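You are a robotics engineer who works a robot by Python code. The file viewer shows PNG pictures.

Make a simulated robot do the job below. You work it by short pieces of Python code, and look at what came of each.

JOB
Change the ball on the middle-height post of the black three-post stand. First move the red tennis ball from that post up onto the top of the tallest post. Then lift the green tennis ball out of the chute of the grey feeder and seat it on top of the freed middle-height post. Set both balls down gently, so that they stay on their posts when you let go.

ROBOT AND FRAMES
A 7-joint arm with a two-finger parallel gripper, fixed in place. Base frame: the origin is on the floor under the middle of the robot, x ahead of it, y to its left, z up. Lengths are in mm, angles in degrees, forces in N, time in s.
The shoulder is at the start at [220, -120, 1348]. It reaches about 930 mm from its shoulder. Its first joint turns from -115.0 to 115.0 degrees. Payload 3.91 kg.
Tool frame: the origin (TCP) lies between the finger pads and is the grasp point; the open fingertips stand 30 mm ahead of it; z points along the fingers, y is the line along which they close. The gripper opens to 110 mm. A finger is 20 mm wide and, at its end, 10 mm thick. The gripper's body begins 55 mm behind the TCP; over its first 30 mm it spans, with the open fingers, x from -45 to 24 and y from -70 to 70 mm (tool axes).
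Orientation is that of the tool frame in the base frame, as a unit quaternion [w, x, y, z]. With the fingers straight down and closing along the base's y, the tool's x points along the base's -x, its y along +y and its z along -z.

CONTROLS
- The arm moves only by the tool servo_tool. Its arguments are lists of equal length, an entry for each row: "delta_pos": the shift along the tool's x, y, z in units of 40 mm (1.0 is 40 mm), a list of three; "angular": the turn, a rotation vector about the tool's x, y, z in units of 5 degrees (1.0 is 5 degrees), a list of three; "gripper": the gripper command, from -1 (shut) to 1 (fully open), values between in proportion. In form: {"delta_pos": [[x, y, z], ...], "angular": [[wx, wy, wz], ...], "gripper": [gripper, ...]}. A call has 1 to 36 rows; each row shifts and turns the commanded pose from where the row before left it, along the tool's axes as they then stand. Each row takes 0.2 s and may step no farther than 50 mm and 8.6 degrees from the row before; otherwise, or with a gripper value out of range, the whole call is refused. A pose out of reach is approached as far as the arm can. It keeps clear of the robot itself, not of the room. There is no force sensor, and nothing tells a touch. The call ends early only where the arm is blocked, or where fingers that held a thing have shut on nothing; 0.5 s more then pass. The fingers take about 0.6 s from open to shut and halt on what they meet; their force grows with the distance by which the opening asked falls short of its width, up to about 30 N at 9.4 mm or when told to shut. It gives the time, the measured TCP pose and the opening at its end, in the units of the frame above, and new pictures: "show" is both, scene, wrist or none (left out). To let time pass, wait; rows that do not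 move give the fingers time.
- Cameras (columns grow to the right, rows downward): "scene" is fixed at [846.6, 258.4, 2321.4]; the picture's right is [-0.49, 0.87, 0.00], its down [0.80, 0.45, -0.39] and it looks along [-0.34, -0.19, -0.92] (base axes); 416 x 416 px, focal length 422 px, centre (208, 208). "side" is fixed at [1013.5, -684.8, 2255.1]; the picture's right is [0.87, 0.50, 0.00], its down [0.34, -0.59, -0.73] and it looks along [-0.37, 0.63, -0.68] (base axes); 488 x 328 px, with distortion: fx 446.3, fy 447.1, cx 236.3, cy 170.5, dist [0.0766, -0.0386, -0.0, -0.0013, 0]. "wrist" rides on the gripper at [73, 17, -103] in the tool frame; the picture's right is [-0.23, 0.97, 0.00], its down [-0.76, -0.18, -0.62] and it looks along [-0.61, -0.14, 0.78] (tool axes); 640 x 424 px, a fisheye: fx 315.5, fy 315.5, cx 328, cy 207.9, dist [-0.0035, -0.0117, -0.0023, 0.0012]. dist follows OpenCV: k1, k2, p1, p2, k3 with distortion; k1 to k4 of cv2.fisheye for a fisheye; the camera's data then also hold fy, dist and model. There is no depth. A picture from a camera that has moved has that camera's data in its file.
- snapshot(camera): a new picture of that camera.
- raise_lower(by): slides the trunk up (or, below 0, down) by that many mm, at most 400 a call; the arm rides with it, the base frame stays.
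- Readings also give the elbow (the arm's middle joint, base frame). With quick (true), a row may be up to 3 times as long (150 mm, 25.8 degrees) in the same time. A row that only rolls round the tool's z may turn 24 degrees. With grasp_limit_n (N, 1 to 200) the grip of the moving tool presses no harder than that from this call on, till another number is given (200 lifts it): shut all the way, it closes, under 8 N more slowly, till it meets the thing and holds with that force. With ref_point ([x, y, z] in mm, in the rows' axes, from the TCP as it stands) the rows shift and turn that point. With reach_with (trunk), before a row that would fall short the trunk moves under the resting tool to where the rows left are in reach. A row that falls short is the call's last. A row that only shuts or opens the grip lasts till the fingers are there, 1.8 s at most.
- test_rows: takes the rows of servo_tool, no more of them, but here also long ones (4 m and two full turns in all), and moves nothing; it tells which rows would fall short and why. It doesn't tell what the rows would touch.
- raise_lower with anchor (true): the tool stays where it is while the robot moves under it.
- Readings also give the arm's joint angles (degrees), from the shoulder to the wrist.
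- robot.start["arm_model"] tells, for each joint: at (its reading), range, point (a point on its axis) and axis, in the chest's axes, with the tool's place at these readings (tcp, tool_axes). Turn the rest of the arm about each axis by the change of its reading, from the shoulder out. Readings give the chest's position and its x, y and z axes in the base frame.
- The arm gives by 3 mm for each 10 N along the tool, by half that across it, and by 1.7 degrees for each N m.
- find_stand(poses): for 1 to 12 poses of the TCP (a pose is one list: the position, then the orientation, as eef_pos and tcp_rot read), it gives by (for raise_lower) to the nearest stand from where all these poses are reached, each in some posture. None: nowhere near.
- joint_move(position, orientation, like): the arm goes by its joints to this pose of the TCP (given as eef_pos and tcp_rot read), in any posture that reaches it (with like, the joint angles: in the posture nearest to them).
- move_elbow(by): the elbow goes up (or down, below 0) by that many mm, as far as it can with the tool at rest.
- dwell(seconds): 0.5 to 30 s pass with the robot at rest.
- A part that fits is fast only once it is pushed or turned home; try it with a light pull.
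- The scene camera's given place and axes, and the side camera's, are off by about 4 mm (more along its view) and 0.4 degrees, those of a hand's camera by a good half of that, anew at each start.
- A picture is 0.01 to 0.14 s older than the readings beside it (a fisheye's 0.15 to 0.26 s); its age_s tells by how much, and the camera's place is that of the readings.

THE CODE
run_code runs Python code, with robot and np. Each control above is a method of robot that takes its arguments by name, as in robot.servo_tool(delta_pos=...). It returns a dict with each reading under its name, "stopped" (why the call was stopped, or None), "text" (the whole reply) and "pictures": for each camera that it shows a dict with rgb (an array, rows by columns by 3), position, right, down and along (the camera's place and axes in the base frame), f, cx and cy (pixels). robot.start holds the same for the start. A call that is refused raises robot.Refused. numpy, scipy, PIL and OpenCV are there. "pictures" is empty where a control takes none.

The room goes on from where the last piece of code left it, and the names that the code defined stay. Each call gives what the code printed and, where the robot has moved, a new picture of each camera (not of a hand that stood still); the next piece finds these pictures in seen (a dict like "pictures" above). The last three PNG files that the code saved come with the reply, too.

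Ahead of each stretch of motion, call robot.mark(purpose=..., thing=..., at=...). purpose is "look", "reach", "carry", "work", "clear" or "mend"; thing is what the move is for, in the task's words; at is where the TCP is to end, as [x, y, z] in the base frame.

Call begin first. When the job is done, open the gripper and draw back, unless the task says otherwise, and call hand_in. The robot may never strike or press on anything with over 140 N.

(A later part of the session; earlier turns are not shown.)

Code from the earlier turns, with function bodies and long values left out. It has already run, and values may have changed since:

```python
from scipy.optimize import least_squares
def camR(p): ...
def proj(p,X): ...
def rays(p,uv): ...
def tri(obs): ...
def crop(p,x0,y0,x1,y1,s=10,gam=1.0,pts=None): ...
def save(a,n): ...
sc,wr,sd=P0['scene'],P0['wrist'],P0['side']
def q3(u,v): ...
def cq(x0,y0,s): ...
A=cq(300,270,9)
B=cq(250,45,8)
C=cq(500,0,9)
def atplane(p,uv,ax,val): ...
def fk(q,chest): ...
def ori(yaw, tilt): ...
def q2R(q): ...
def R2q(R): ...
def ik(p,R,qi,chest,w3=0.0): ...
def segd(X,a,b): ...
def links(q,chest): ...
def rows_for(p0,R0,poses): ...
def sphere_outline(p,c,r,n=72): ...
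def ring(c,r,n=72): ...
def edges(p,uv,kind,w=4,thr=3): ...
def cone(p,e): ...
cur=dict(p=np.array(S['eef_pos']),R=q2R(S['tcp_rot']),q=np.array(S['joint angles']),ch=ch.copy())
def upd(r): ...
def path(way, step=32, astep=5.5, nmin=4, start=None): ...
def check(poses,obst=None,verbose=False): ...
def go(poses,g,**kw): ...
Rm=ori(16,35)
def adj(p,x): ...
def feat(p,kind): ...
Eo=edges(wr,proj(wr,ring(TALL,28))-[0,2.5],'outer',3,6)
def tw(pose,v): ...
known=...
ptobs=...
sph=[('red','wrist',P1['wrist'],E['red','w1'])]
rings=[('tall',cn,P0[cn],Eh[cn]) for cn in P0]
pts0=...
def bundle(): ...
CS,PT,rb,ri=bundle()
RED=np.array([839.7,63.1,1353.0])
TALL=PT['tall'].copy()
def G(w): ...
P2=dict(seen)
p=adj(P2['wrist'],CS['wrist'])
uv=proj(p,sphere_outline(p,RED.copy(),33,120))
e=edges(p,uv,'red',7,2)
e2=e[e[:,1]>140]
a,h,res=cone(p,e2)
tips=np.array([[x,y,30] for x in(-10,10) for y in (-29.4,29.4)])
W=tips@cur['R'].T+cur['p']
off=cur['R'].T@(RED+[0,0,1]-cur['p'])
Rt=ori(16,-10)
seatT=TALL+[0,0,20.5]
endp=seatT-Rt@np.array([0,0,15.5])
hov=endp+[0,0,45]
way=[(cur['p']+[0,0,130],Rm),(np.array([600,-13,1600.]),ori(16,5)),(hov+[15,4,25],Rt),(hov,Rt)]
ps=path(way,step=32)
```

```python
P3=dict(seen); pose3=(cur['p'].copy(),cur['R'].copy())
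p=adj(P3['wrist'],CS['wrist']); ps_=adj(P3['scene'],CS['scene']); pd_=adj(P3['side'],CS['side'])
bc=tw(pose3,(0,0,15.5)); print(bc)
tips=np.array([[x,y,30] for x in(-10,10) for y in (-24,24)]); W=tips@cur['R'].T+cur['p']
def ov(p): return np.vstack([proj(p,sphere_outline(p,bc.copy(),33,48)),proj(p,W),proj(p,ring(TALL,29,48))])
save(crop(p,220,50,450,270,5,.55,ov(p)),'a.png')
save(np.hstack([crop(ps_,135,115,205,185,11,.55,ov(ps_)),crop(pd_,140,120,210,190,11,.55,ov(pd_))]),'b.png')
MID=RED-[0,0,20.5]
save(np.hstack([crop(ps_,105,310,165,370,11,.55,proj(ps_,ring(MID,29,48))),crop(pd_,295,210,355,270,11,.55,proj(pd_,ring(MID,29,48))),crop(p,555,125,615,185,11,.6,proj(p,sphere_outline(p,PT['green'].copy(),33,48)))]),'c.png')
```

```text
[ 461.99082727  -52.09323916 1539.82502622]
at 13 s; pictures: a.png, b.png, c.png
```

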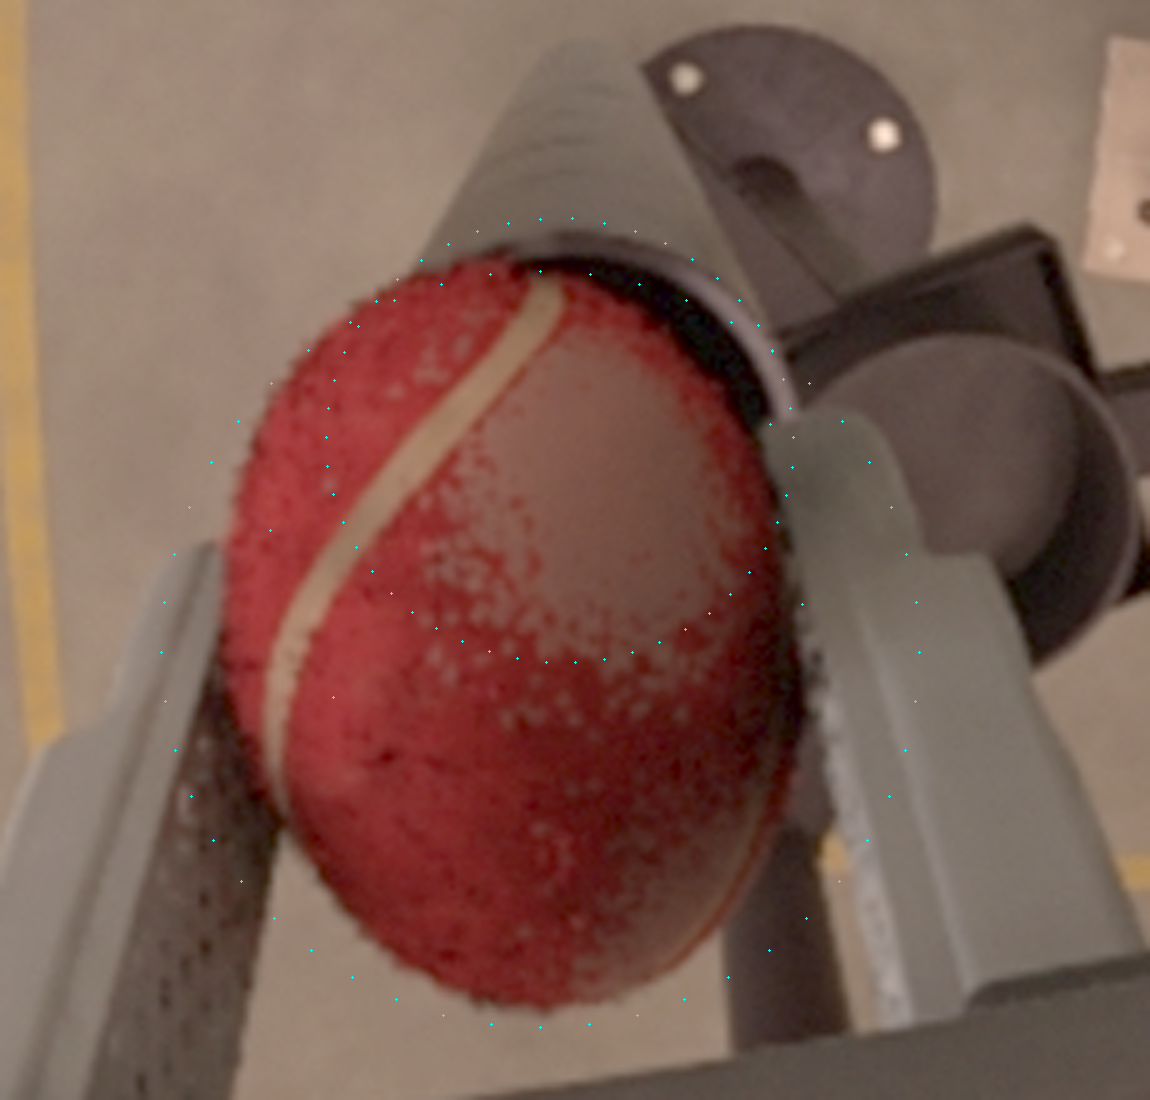

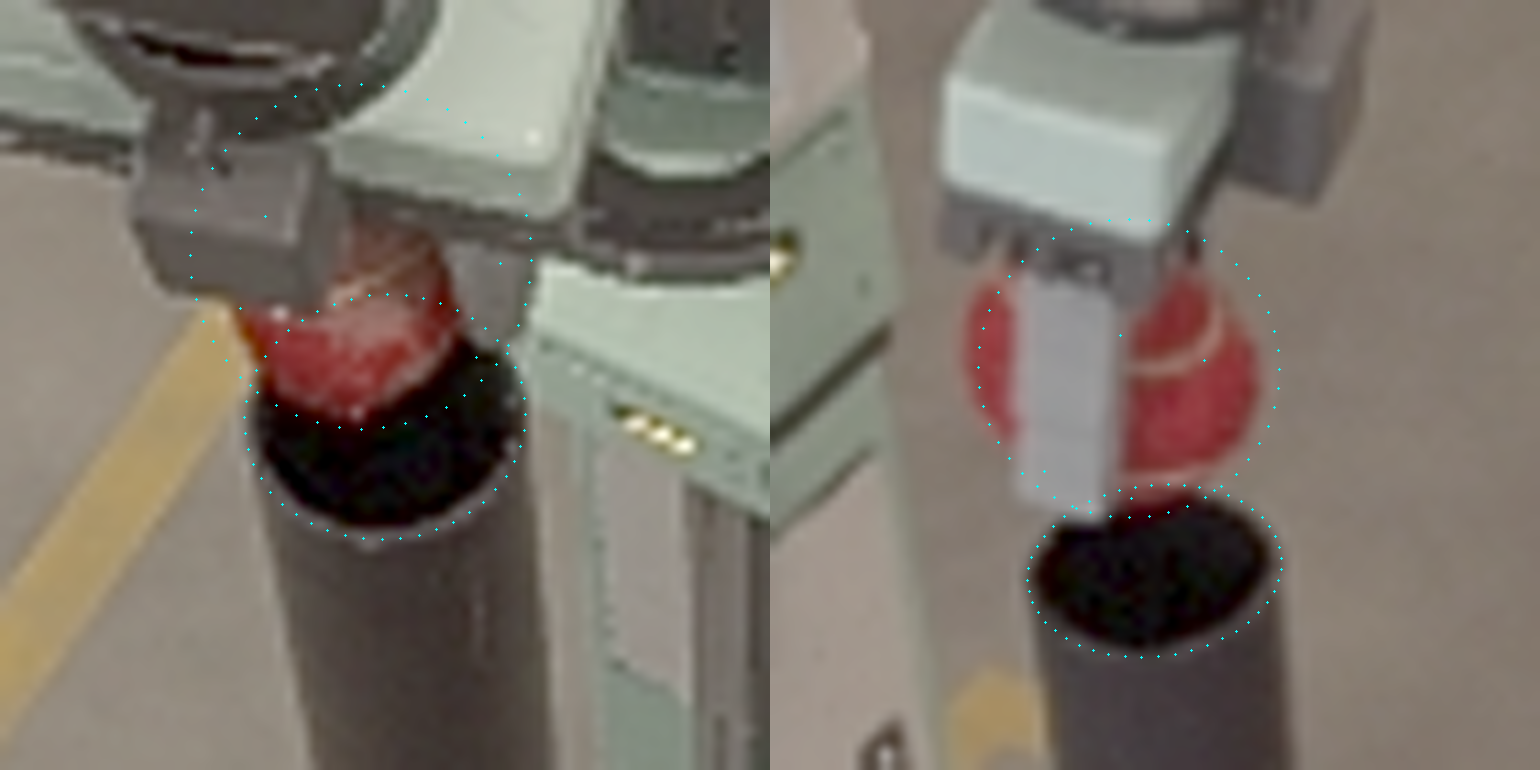

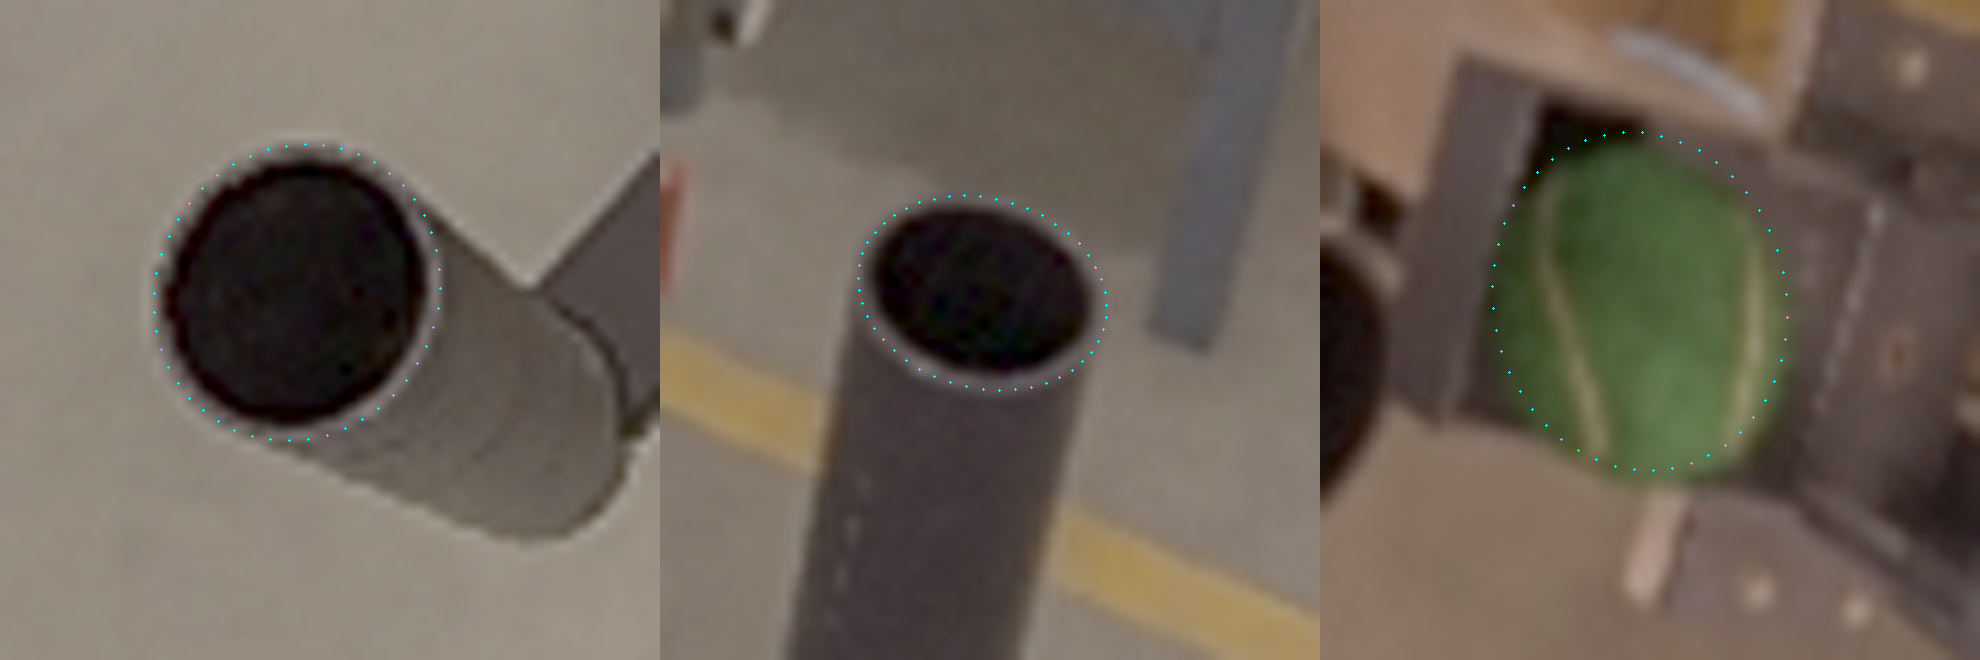

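```python
W3=cq(220,50,5); W2=cq(220,70,6)
pw3=P3['wrist']
eo3=np.array([W3(*u) for u in [(520,236),(560,231),(620,235),(680,258),(740,305),(778,358),(797,408)]])
eo2=np.array([W2(*u) for u in [(216,420),(240,340),(320,262),(420,205),(520,175),(620,165),(720,170),(820,195),(900,240),(950,310)]])
eg=edges(pw3,proj(adj(pw3,CS['wrist']),sphere_outline(adj(pw3,CS['wrist']),PT['green'].copy(),33))+[0,.8],'green',3,2)
a,h,res=cone(pw3,eg); ug=proj(pw3,pw3['position']+100*a)[0]; print(ug,res)
ptobs.append(('green','wrist',pw3,ug,.5))
pts0['mid']=MID.copy()
for cn in ('scene','side'):
    rings.append(('mid',cn,P3[cn],edges(P3[cn],proj(adj(P3[cn],CS[cn]),ring(MID,26)),'hole',2.5,2)))
orings=[('tall','wrist',pw3,eo3),('tall','wrist',wr,Eo[Eo[:,0]<290]),('mid','wrist',P2['wrist'],eo2)]
def bundle():
    names=list(pts0); ci={'scene':0,'side':6,'wrist':12}
    sig=np.r_[3,3,6,.3,.3,.3,3,3,6,.3,.3,.3,1.6,1.6,3,.17,.17,.17]
    def un(x): return {c:x[i:i+6] for c,i in ci.items()},{n:x[21+3*i:24+3*i] for i,n in enumerate(names)},x[18],x[19],x[20]
    def f(x):
        cs,P,rb,ri,ro=un(x); o=[x[:18]/sig,[(rb-33)/.6]]
        for cn,p,pose,v,uv,s in known: o.append((proj(adj(p,cs[cn]),tw(pose,v))[0]-uv)/s)
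        for n,cn,p,uv,s in ptobs: o.append((proj(adj(p,cs[cn]),P[n])[0]-uv)/s)
        for n,cn,p,e in sph:
            q=adj(p,cs[cn]); d=rays(q,e); v=P[n]-q['position']; D=np.linalg.norm(v)
            o.append((np.arccos(d@v/D)-np.arcsin(rb/D))*q['f']/.8*np.sqrt(5/len(e)))
        for lst,rad in ((rings,ri),(orings,ro)):
          for n,cn,p,e in lst:
            q=adj(p,cs[cn]); d=rays(q,e); t=(P[n][2]-q['position'][2])/d[:,2]; X=q['position']+t[:,None]*d
            uv=proj(q,ring(P[n],rad,720)); i=np.linalg.norm(uv[None]-e[:,None],axis=2).argmin(1)
            tg=uv[(i+1)%720]-uv[i-1]; tg/=np.linalg.norm(tg,axis=1)[:,None]; dd=e-uv[i]
            o.append((dd[:,0]*tg[:,1]-dd[:,1]*tg[:,0])/(.8 if cn=='wrist' else .5)*np.sqrt(5/len(e)))
        return np.concatenate(o)
    r=least_squares(f,np.r_[np.zeros(18),33,26,29,np.concatenate([PT.get(n,pts0[n]) for n in names])])
    sdv=np.sqrt(np.diag(np.linalg.inv(r.jac.T@r.jac)))
    cs,P,rb,ri,ro=un(r.x); SP=un(sdv)[1]
    print('cost',r.cost,'rb',rb,'ri',ri,'ro',ro)
    for c in cs: print(c,cs[c].round(2))
    for n in P: print(n,P[n].round(1),SP[n].round(1))
    return cs,P
CS,PT=bundle()
p=adj(pw3,CS['wrist'])
# held ball: midpoint between the far and near outline, cut with the tool's mid plane
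d=rays(p,[W3(500,255),W3(530,1010)]); m=d.sum(0); m/=np.linalg.norm(m); hh=np.arccos(d[0]@d[1])/2
for rr in (32.8,33.5): print(cur['R'].T@(p['position']+m*rr/np.sin(hh)-cur['p']))
```

```text
[583.71479238 153.10598305] 0.30428123595227213
cost 19.999617088037315 rb 32.76938501315126 ri 25.993728589035886 ro 28.46874118768665
scene [ 1.29  1.84  6.69 -0.25  0.16  0.02]
side [-1.42  1.46 -1.92 -0.11 -0.13  0.02]
wrist [ 1.12 -2.38  2.69 -0.1  -0.02  0.16]
red [ 839.9   63.6 1352.3] [0.7 0.5 0.8]
green [ 520.9  479.7 1149. ] [1.1 1.8 2.3]
tall [ 462.6  -51.6 1480.4] [0.5 0.5 1. ]
low [ 537.4  351.1 1190.4] [1.2 1.7 2.8]
b1 [ 582.6  581.6 1118.1] [1.3 2.4 3.4]
b2 [ 582.7  621.6 1115.4] [1.4 2.6 3.5]
mid [ 839.4   62.8 1331.7] [0.7 0.4 0.7]
[ 1.65685145 -1.83174962 16.64186213]
[ 0.10728844 -2.24620597 19.11746846]
at 13 s; pictures: none, as the robot has not moved
```

```python
TALL=PT['tall'].copy(); seatT=TALL+[0,0,20.8]
endp=seatT-cur['R']@np.array([1.3,0,17]); print(endp)
ps=path([(endp,cur['R'])],step=11,nmin=5)
robot.mark(purpose='carry',thing='red tennis ball onto the top of the tallest post',at=endp.tolist())
r=go(ps,-1,show='both')
p=adj(r['pictures']['wrist'],CS['wrist'])
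save(crop(p,220,50,450,270,5,.55,proj(p,ring(TALL,28.5,48))),'a.png')
```

```text
[ 466.54072796  -50.34362825 1517.71862328]
t: 14.2
eef_pos: [466.3, -52.7, 1519.4]
tcp_rot: [-0.084, -0.14, 0.986, -0.014]
gripper_width: 47.8
joint angles: [-17.1, -13.6, -1.0, 111.0, -0.4, 92.2, 0.1]
elbow: [167.6, -137.5, 1728.1]
joints allow a turn about the tool's z of: [180.0, -180.0]
trunk travel left (down, up): [-923.0, 67.0]
chest position: [221.3, -0.6, 1346.8]
chest axes: [[1.0, 0.0, -0.0006], [0.0, 1.0, 0.0005], [0.0006, -0.0005, 1.0]]
aim [ 466.5  -50.3 1517.7] stopped None
at 14 s; pictures: scene, wrist, side, a.png
```

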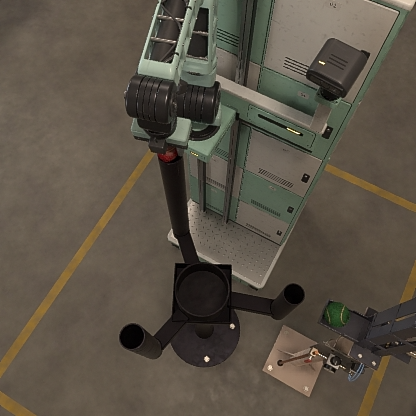

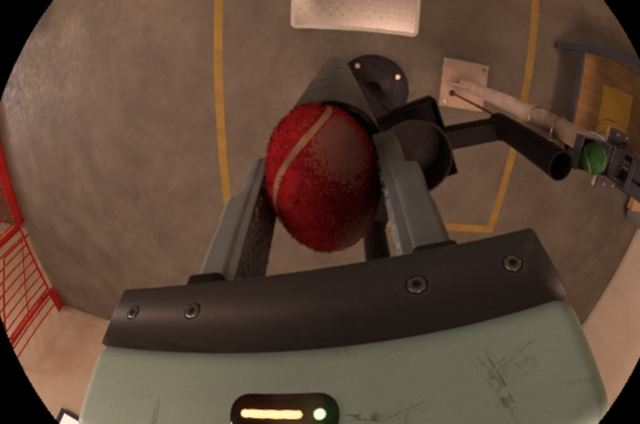

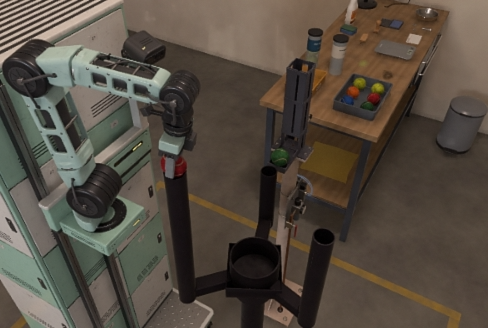

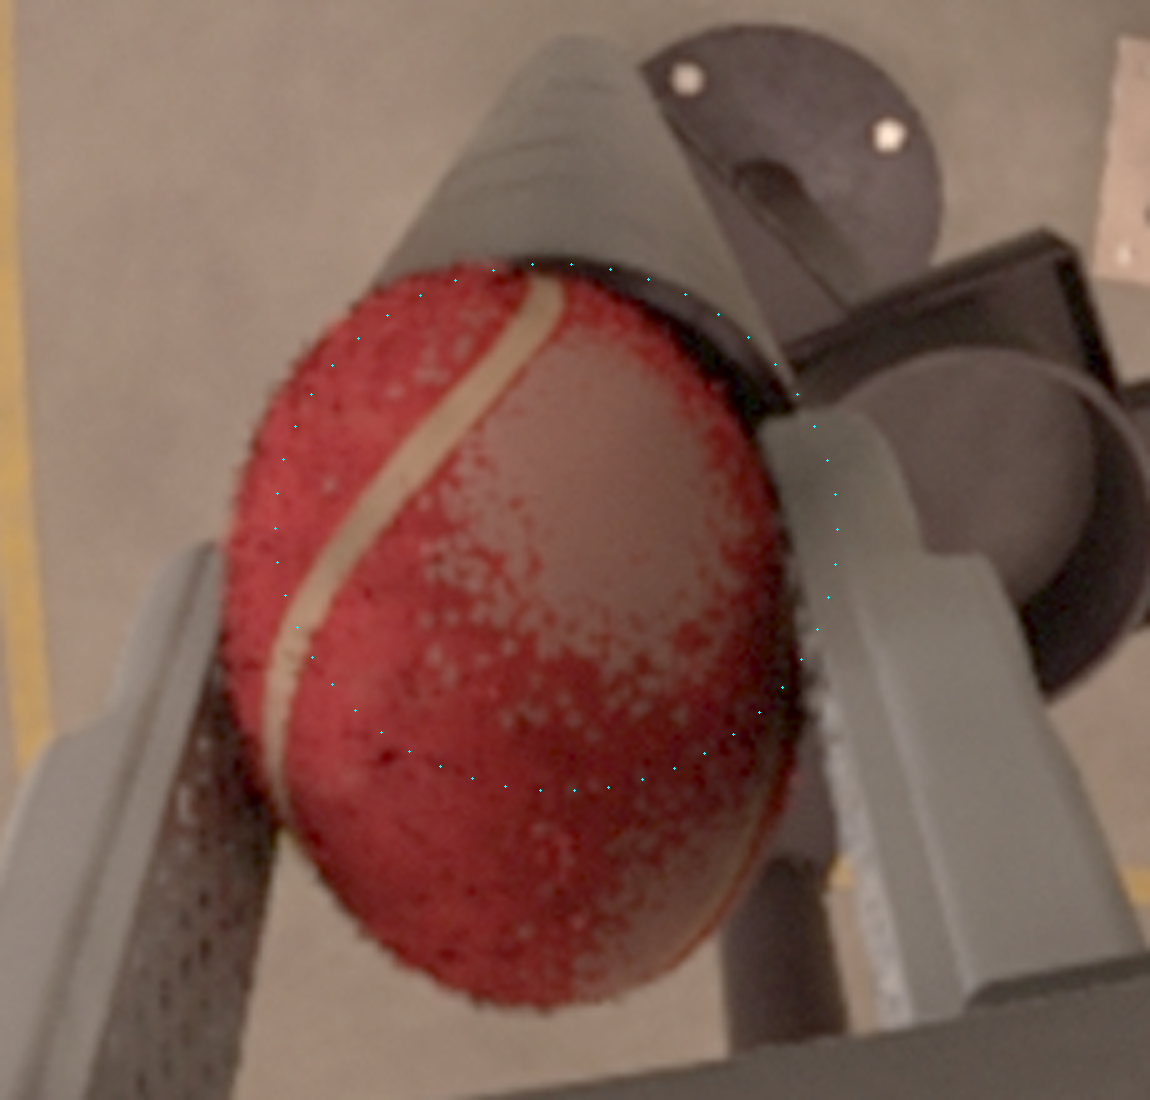

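```python
robot.mark(purpose='clear',thing='red tennis ball',at=(cur['p']+[0,0,90]).tolist())
ws=[52,57,62,67,74,86]
r=go([(cur['p'],cur['R'])]*len(ws),[G(w) for w in ws],show='both')
p=adj(r['pictures']['wrist'],CS['wrist'])
save(crop(p,200,50,470,270,5,.55,np.vstack([proj(p,ring(TALL,28.5,48)),proj(p,sphere_outline(p,TALL+[0,0,20.5],32.8,48))])),'a.png')
```

```text
t: 16.2
eef_pos: [465.9, -52.0, 1519.2]
tcp_rot: [-0.085, -0.139, 0.987, -0.011]
gripper_width: 86.7
joint angles: [-17.1, -13.5, -1.0, 110.9, -0.2, 92.2, 0.0]
elbow: [170.1, -136.6, 1729.3]
joints allow a turn about the tool's z of: [180.0, -180.0]
trunk travel left (down, up): [-923.0, 67.0]
chest position: [221.3, -0.6, 1346.8]
chest axes: [[1.0, 0.0, -0.0006], [0.0, 1.0, 0.0004], [0.0006, -0.0004, 1.0]]
aim [ 466.3  -52.7 1519.4] stopped None
at 16 s; pictures: scene, wrist, side, a.png
```

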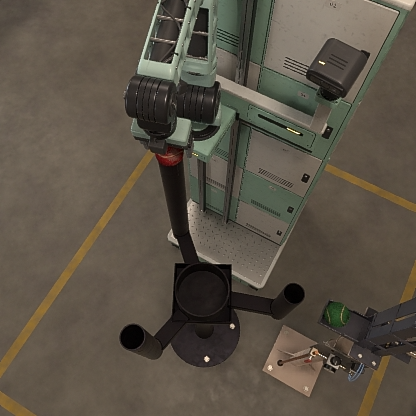

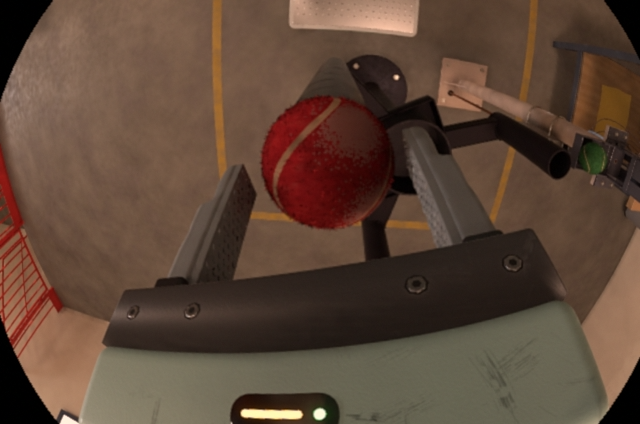

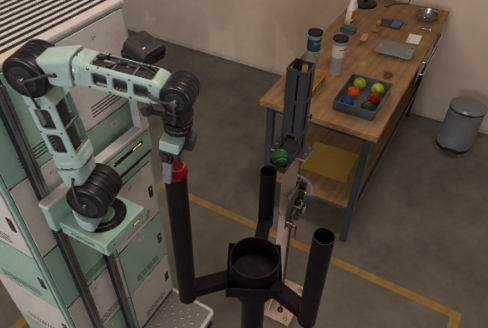

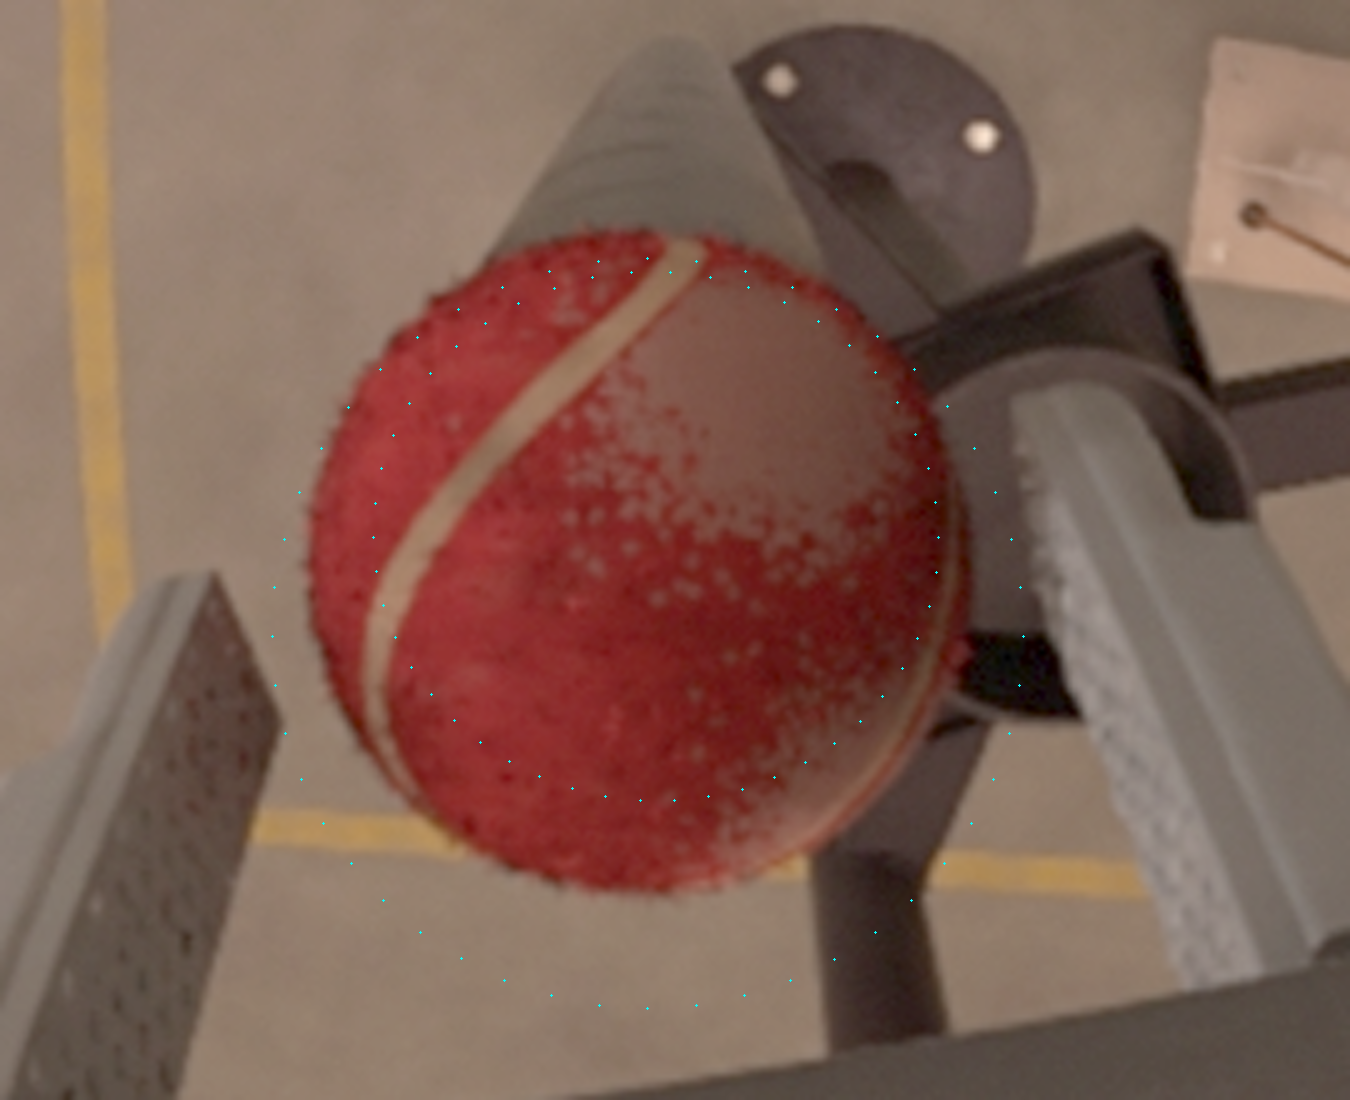

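```python
P4={c:robot.snapshot(camera=c)['pictures'][c] for c in ('wrist','scene','side')}
pose4=(cur['p'].copy(),cur['R'].copy())
p=adj(P4['wrist'],CS['wrist']); ps_=adj(P4['scene'],CS['scene']); pd_=adj(P4['side'],CS['side'])
t=np.linspace(0,2*np.pi,100,endpoint=False); uv=np.array([327.5,162])+66*np.stack([np.cos(t),np.sin(t)],1)
e=edges(p,uv,'red',7,2); a,h,res=cone(p,e); c=p['position']+a*32.8/np.sin(h); print(c,res,h)
def ov(p): return np.vstack([proj(p,sphere_outline(p,TALL+[0,0,20.5],33,48)),proj(p,ring(TALL,28.5,48))])
save(crop(p,200,50,470,270,4,.55,np.vstack([e,ov(p)])),'a.png')
save(np.hstack([crop(ps_,135,115,205,185,11,.55,ov(ps_)),crop(pd_,140,130,210,200,11,.55,ov(pd_))]),'b.png')
```

```text
[ 463.26474266  -52.78828365 1481.33091405] 0.4139171808438852 0.20961817334374425
at 16 s; pictures: a.png, b.png
```

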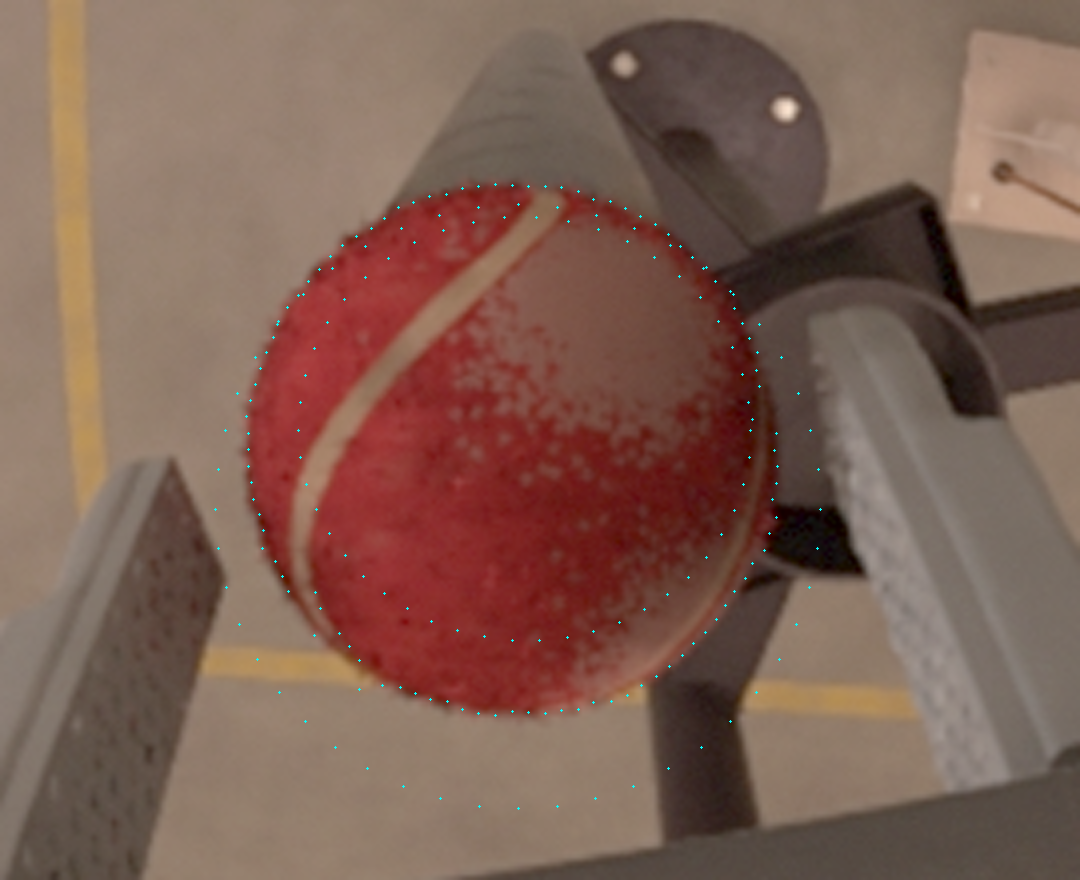

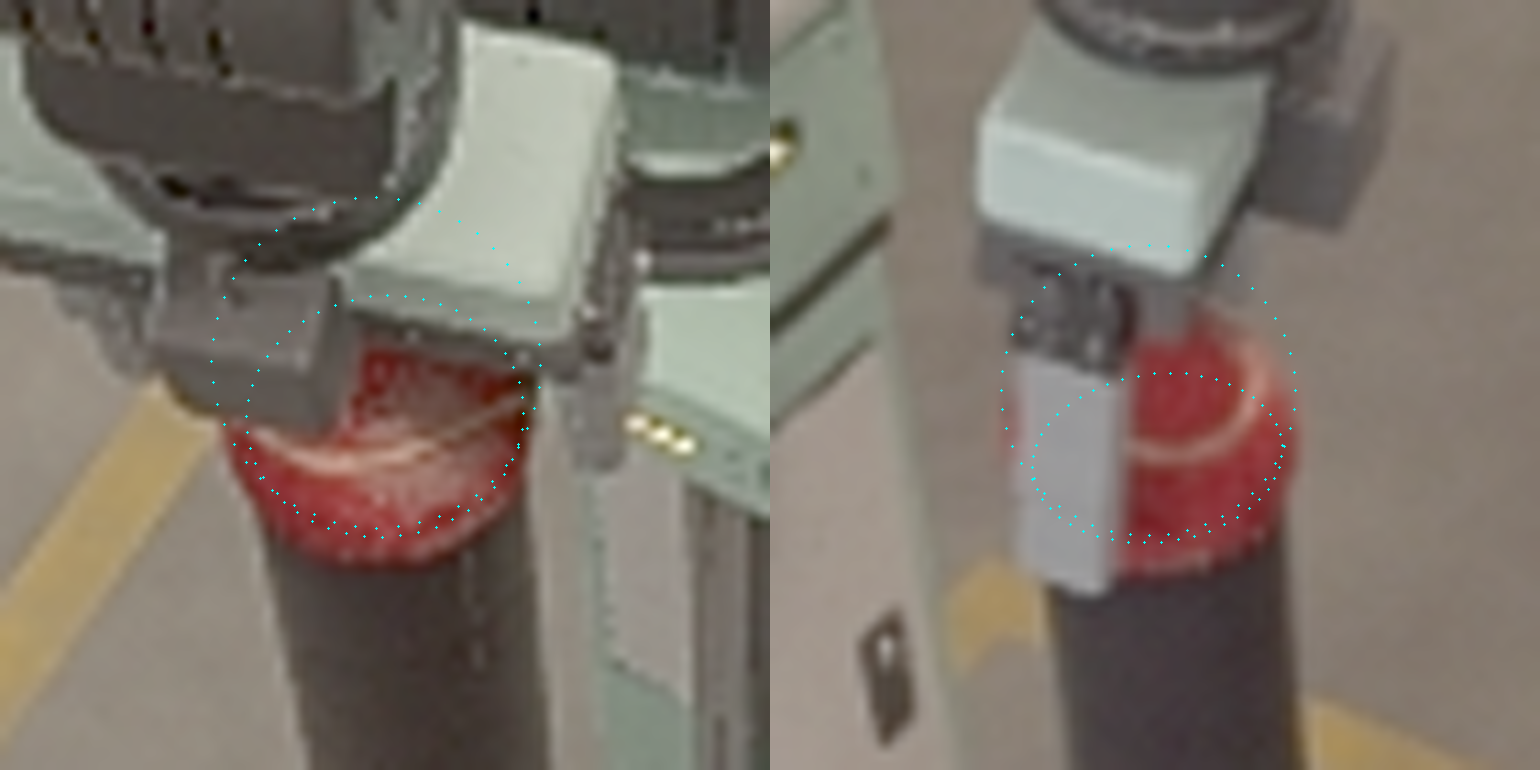

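```python
def ballfit(pic,c0,kind,w=8,sel=None):
    p=adj(pic,CS['wrist']); c=np.array(c0,float)
    for i in range(3):
        e=edges(p,proj(p,sphere_outline(p,c.copy(),32.8,100)),kind,w if i<2 else 4,2)
        if sel: e=e[sel(e)]
        a,h,res=cone(p,e); c=p['position']+a*32.8/np.sin(h)
    return c,res,e,p
r=robot.dwell(seconds=2); upd(r)
pic=robot.snapshot(camera='wrist')['pictures']['wrist']
c,res,e,p=ballfit(pic,[463,-52.8,1484],'red'); print(c,res)
```

```text
t: 18.2
eef_pos: [465.4, -52.3, 1519.6]
tcp_rot: [-0.085, -0.139, 0.987, -0.011]
gripper_width: 86.7
joint angles: [-17.1, -13.5, -1.0, 110.9, -0.2, 92.3, 0.0]
elbow: [169.1, -135.6, 1728.5]
trunk travel left (down, up): [-923.0, 67.0]
chest position: [221.3, -0.6, 1346.9]
chest axes: [[1.0, 0.0, -0.0006], [0.0, 1.0, 0.0005], [0.0006, -0.0005, 1.0]]
[ 462.66632106  -53.043221   1485.94099089] 0.39518115199781967
at 18 s; pictures: scene, wrist, side
```

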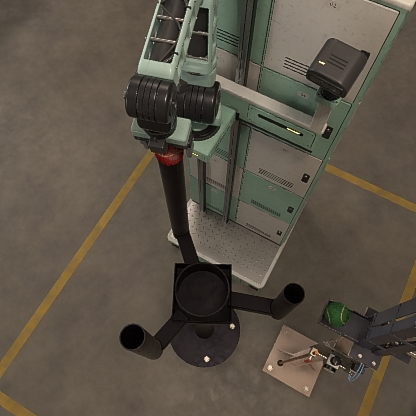

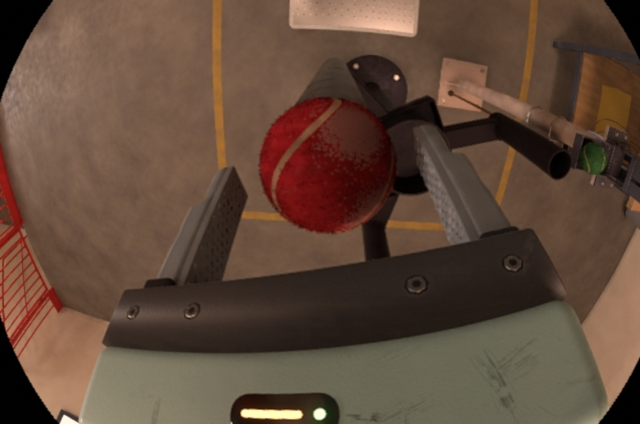

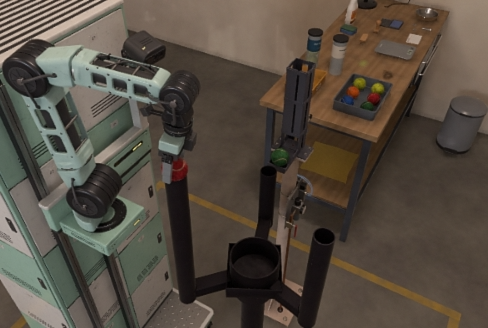

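```python
r=robot.dwell(seconds=3); upd(r)
pic=robot.snapshot(camera='wrist')['pictures']['wrist']
for z in (1488,1494,1500):
    c,res,e,p=ballfit(pic,[463,-52.8,z],'red'); print(c,res,len(e))
```

```text
t: 21.2
eef_pos: [465.4, -52.3, 1519.6]
tcp_rot: [-0.085, -0.139, 0.987, -0.011]
gripper_width: 86.7
joint angles: [-17.1, -13.5, -1.0, 110.9, -0.2, 92.3, 0.0]
elbow: [169.1, -135.6, 1728.5]
trunk travel left (down, up): [-923.0, 67.0]
chest position: [221.3, -0.6, 1346.9]
chest axes: [[1.0, 0.0, -0.0006], [0.0, 1.0, 0.0005], [0.0006, -0.0005, 1.0]]
[ 462.8339641   -52.92582999 1491.10871982] 0.42402667388764587 100
[ 462.82342057  -52.9186832  1491.12635684] 0.43105249118989736 100
[ 462.83131927  -52.92419559 1491.12252871] 0.41507686124326965 100
at 21 s; pictures: scene, wrist, side
```

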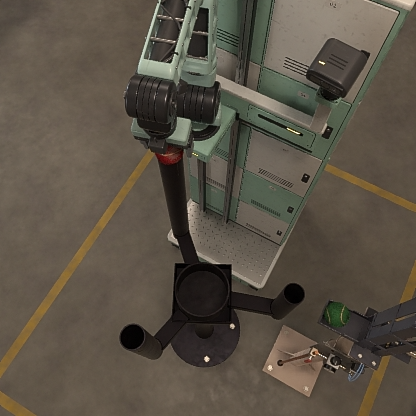

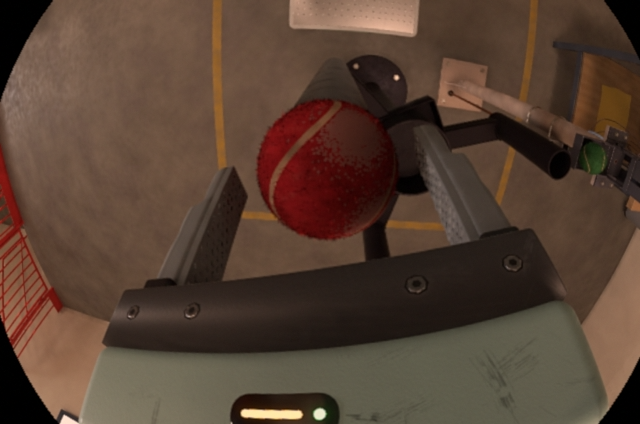

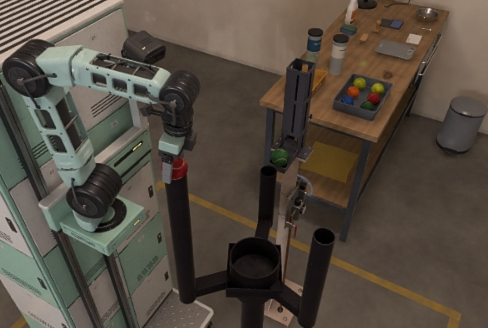

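```python
sc_,sd_,wr_=adj(sc,CS['scene']),adj(sd,CS['side']),adj(wr,CS['wrist']); w3_=adj(pw3,CS['wrist'])
print('head led',tri([(sc_,q3(965,187)),(sd_,q3(431,145))]))
print('head front corners',tri([(sc_,q3(922,222)),(sd_,q3(437,182))]),tri([(sc_,q3(1035,280)),(sd_,q3(497,138))]))
A2=cq(310,292,15);B2=cq(260,130,16);C3=cq(555,125,11)
print('front +x top',tri([(sc_,A2(140,455)),(sd_,B2(400,620)),(wr_,C(272,295)),(w3_,C3(1447-1320,420))]))
print('front -x top',tri([(sc_,A2(285,115)),(sd_,B2(135,510)),(wr_,C(268,48)),(w3_,C3(1535-1320,92))]))
print('tower low',tri([(sc_,A(590,620)),(sd_,B(408,725)),(wr_,C(757,372))]))
GRN=PT['green'].copy()
Rg=ori(90,10)
preg=GRN-Rg[:,2]*110
way=[(cur['p']+[15,4,115],ori(16,-8)),(np.array([510,150,1600.]),ori(50,5)),(preg-Rg[:,2]*170,Rg),(preg,Rg)]
ps=path(way,step=36,astep=6)
check(ps+[(GRN-Rg[:,2]*20,Rg)],verbose=True)
```

```text
head led (array([ 217.97595008,  169.26842935, 1652.00124747]), [array([-0. ,  0.1]), array([-0., -0.])])
head front corners (array([ 234.83620911,  152.01994356, 1626.76548991]), [array([ 0.1, -0.4]), array([0.2, 0.2])]) (array([ 243.71305364,  236.88411008, 1632.55760108]), [array([ 0.6, -1.9]), array([1. , 0.9])])
front +x top (array([ 556.40194508,  450.1469803 , 1129.2835214 ]), [array([ 0.5, -0.3]), array([-0.3,  0.3]), array([0.8, 1. ]), array([-0.5, -0.3])])
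front -x top (array([ 487.56283807,  449.1270534 , 1133.00117576]), [array([ 0.6, -0.2]), array([-0.4,  0.3]), array([-0.1,  0.8]), array([0.3, 0.2])])
tower low (array([ 558.52133789,  557.59297186, 1211.1463354 ]), [array([1.4, 0.8]), array([-1.7,  0.4]), array([0.1, 2.2])])
[ 466.  -52. 1527.] [-17. -13.  -1. 110.  -0.  93.  -0.] 0.0 {'upper': 248, 'upper2': 237, 'fore': 196, 'fore2': 193, 'hand': -9}
[ 469.  -50. 1547.] [-17. -13.  -1. 106.  -0.  97.  -0.] 0.0 {'upper': 247, 'upper2': 236, 'fore': 216, 'fore2': 211, 'hand': 12}
[ 475.  -40. 1580.] [-18. -12.  -0.  99.   0. 101.  -0.] 0.0 {'upper': 245, 'upper2': 233, 'fore': 245, 'fore2': 237, 'hand': 47}
[ 482.  -18. 1607.] [-19. -10.   1.  93.   1. 104.  -1.] 0.0 {'upper': 241, 'upper2': 229, 'fore': 267, 'fore2': 255, 'hand': 78}
[ 489.   13. 1619.] [-21.  -8.   4.  88.   1. 103.  -1.] 0.0 {'upper': 237, 'upper2': 224, 'fore': 276, 'fore2': 261, 'hand': 102}
[ 494.   45. 1618.] [-24.  -6.   6.  87.   2. 101.  -2.] 0.0 {'upper': 233, 'upper2': 220, 'fore': 277, 'fore2': 261, 'hand': 121}
[ 499.   77. 1612.] [-26.  -4.   8.  86.   2.  98.  -3.] 0.0 {'upper': 229, 'upper2': 215, 'fore': 275, 'fore2': 257, 'hand': 140}
[ 503.  110. 1602.] [-28.  -2.  10.  85.   1.  95.  -5.] 0.0 {'upper': 223, 'upper2': 209, 'fore': 271, 'fore2': 253, 'hand': 161}
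[ 506.  143. 1590.] [-30.   1.  12.  85.   1.  92.  -6.] 0.0 {'upper': 217, 'upper2': 202, 'fore': 267, 'fore2': 247, 'hand': 185}
[ 509.  175. 1576.] [-32.   4.  14.  84.   0.  88.  -7.] 0.0 {'upper': 209, 'upper2': 194, 'fore': 261, 'fore2': 241, 'hand': 210}
[ 511.  206. 1560.] [-34.   7.  16.  83.  -0.  85.  -8.] 0.0 {'upper': 200, 'upper2': 185, 'fore': 256, 'fore2': 233, 'hand': 236}
[ 513.  237. 1544.] [-36.  10.  17.  82.  -1.  83. -10.] 0.0 {'upper': 190, 'upper2': 175, 'fore': 249, 'fore2': 226, 'hand': 263}
[ 515.  268. 1526.] [-38.  14.  18.  80.  -2.  80. -11.] 0.0 {'upper': 180, 'upper2': 165, 'fore': 242, 'fore2': 217, 'hand': 291}
[ 516.  297. 1508.] [-40.  17.  19.  78.  -3.  78. -13.] 0.0 {'upper': 168, 'upper2': 155, 'fore': 234, 'fore2': 207, 'hand': 318}
[ 517.  326. 1488.] [-41.  21.  20.  76.  -4.  76. -15.] 0.0 {'upper': 157, 'upper2': 145, 'fore': 225, 'fore2': 197, 'hand': 343}
[ 518.  353. 1465.] [-43.  25.  20.  74.  -6.  74. -16.] 0.0 {'upper': 146, 'upper2': 136, 'fore': 215, 'fore2': 187, 'hand': 365}
[ 519.  377. 1440.] [-45.  29.  21.  73.  -7.  71. -18.] 0.0 {'upper': 137, 'upper2': 128, 'fore': 205, 'fore2': 178, 'hand': 384}
[ 519.  398. 1412.] [-46.  32.  21.  72.  -8.  69. -19.] 0.0 {'upper': 129, 'upper2': 123, 'fore': 198, 'fore2': 172, 'hand': 400}
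[ 520.  417. 1382.] [-47.  36.  21.  71.  -9.  66. -20.] 0.0 {'upper': 122, 'upper2': 119, 'fore': 192, 'fore2': 167, 'hand': 413}
[ 520.  433. 1351.] [-48.  39.  21.  70. -10.  63. -21.] 0.0 {'upper': 118, 'upper2': 117, 'fore': 189, 'fore2': 165, 'hand': 423}
[ 521.  445. 1318.] [-49.  43.  20.  70. -11.  60. -21.] 0.0 {'upper': 114, 'upper2': 117, 'fore': 187, 'fore2': 164, 'hand': 432}
[ 521.  455. 1285.] [-50.  46.  20.  70. -11.  57. -21.] 0.0 {'upper': 113, 'upper2': 118, 'fore': 187, 'fore2': 165, 'hand': 442}
[ 521.  459. 1264.] [-51.  48.  19.  70. -12.  55. -21.] 0.0 {'upper': 113, 'upper2': 119, 'fore': 188, 'fore2': 167, 'hand': 447}
[ 521.  461. 1257.] [-51.  48.  19.  71. -12.  54. -21.] 0.0 {'upper': 113, 'upper2': 119, 'fore': 188, 'fore2': 167, 'hand': 449}
[ 521.  476. 1169.] [-53.  57.  17.  69. -13.  47. -20.] 0.0 {'upper': 119, 'upper2': 131, 'fore': 199, 'fore2': 181, 'hand': 480}
25 rows: every row is in reach
at 21 s; pictures: scene, wrist, side
```

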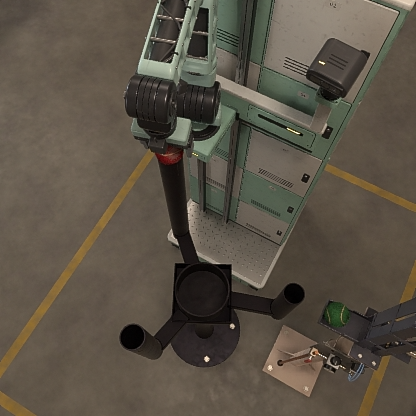

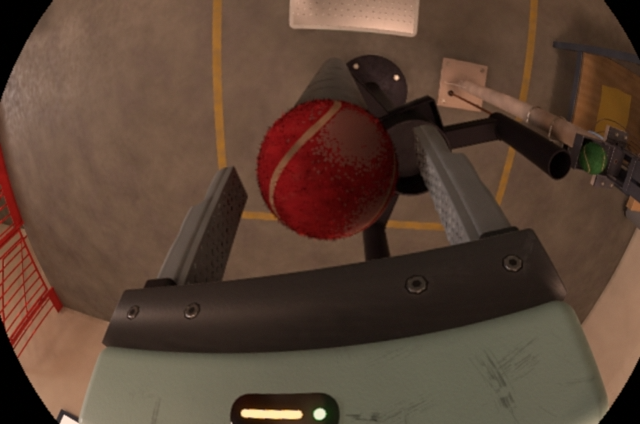

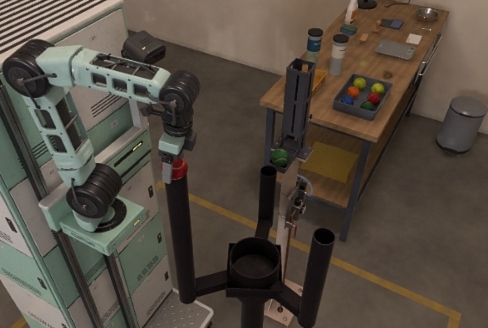

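```python
way=[(cur['p']+[10,3,130],ori(16,-8)),(np.array([510,150,1600.]),ori(50,5)),(preg-Rg[:,2]*170,Rg),(preg,Rg)]
ps=path(way,step=36,astep=6)
check(ps)
robot.mark(purpose='reach',thing='green tennis ball in the chute of the feeder',at=(GRN-Rg[:,2]*20).tolist())
r=go(ps,G(92))
```

```text
24 rows: every row is in reach
t: 27.2
eef_pos: [520.7, 461.4, 1256.8]
tcp_rot: [-0.061, 0.705, -0.704, -0.061]
gripper_width: 91.3
joint angles: [-50.2, 48.3, 20.3, 70.7, -13.2, 54.6, -20.4]
elbow: [407.6, 126.5, 1574.6]
joints allow a turn about the tool's z of: [230.0, -170.0]
trunk travel left (down, up): [-923.0, 67.0]
chest position: [221.0, 0.5, 1347.0]
chest axes: [[1.0, 0.0, -0.0009], [0.0, 1.0, -0.0003], [0.0009, 0.0003, 1.0]]
aim [ 520.9  460.6 1257.3] stopped None
at 27 s; pictures: scene, wrist, side
```

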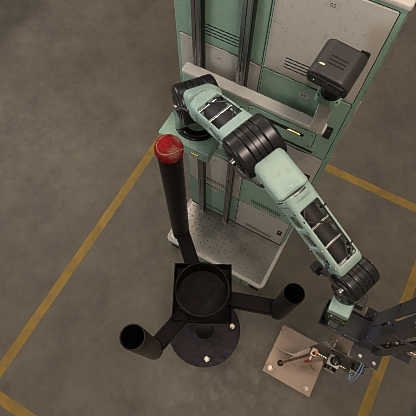

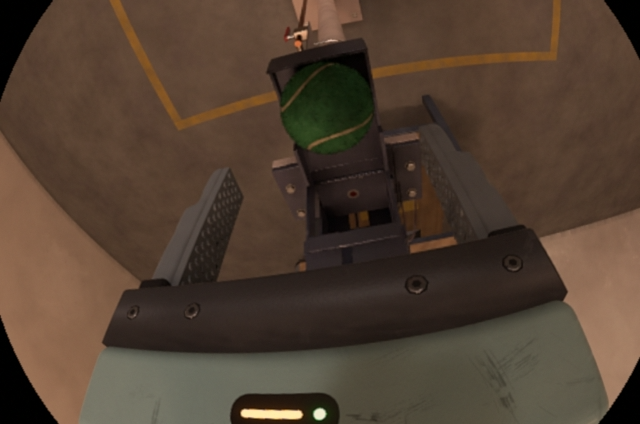

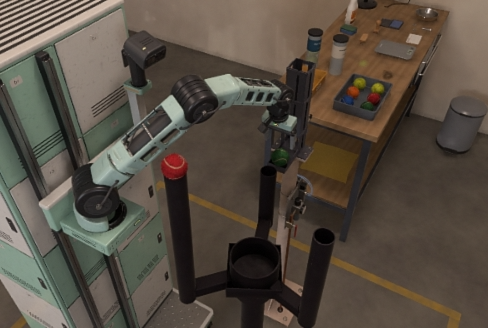

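```python
P5=dict(seen); pose5=(cur['p'].copy(),cur['R'].copy())
c,res,e,p=ballfit(P5['wrist'],GRN,'green'); print(c,res,cur['R'].T@(c-cur['p']))
sph.append(('green','wrist',P5['wrist'],e))
CS,PT=bundle()
def fixedball(Pp,c0,kind):
    ob=[]
    for cn in ('scene','side'):
        q=adj(Pp[cn],CS[cn]); c=np.array(c0,float)
        for i in range(2):
            ee=edges(q,proj(q,sphere_outline(q,c.copy(),32.8)),kind,3.5,2); a,h,_=cone(q,ee); c=q['position']+a*np.linalg.norm(c-q['position'])
        ob.append((q,proj(q,c)[0]))
    return tri(ob)
print('red now',fixedball(P5,TALL+[0,0,17],'red'))
save(crop(p,250,20,430,260,5,.45,e),'a.png')
save(np.hstack([crop(P5['scene'],135,115,205,185,10,.55),crop(P5['side'],140,130,210,200,10,.55)]),'b.png')
```

```text
[ 521.39847195  482.30971127 1146.37359676] 0.32905659446555857 [ -1.6170095   -0.71445969 112.3769071 ]
cost 24.160611548440006 rb 32.62654222275942 ri 26.00524213607006 ro 28.481419990088437
scene [ 0.49  1.22  5.97 -0.29  0.23  0.06]
side [-2.26  1.33 -1.87 -0.11 -0.09  0.03]
wrist [ 1.19 -2.43  2.56 -0.1  -0.01  0.18]
red [ 839.9   63.7 1352.3] [0.7 0.4 0.7]
green [ 521.2  481.3 1147.8] [0.4 1.  1.7]
tall [ 462.5  -51.4 1480.3] [0.4 0.4 1. ]
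low [ 537.5  352.1 1189.6] [1.  1.4 2.6]
b1 [ 582.9  583.1 1117. ] [1.1 1.9 3.1]
b2 [ 583.   623.2 1114.3] [1.1 2.1 3.2]
mid [ 839.5   62.9 1331.5] [0.7 0.4 0.6]
red now (array([ 462.74761971,  -52.29713739, 1497.14655153]), [array([ 0.1, -0.3]), array([0.2, 0.1])])
at 27 s; pictures: a.png, b.png
```

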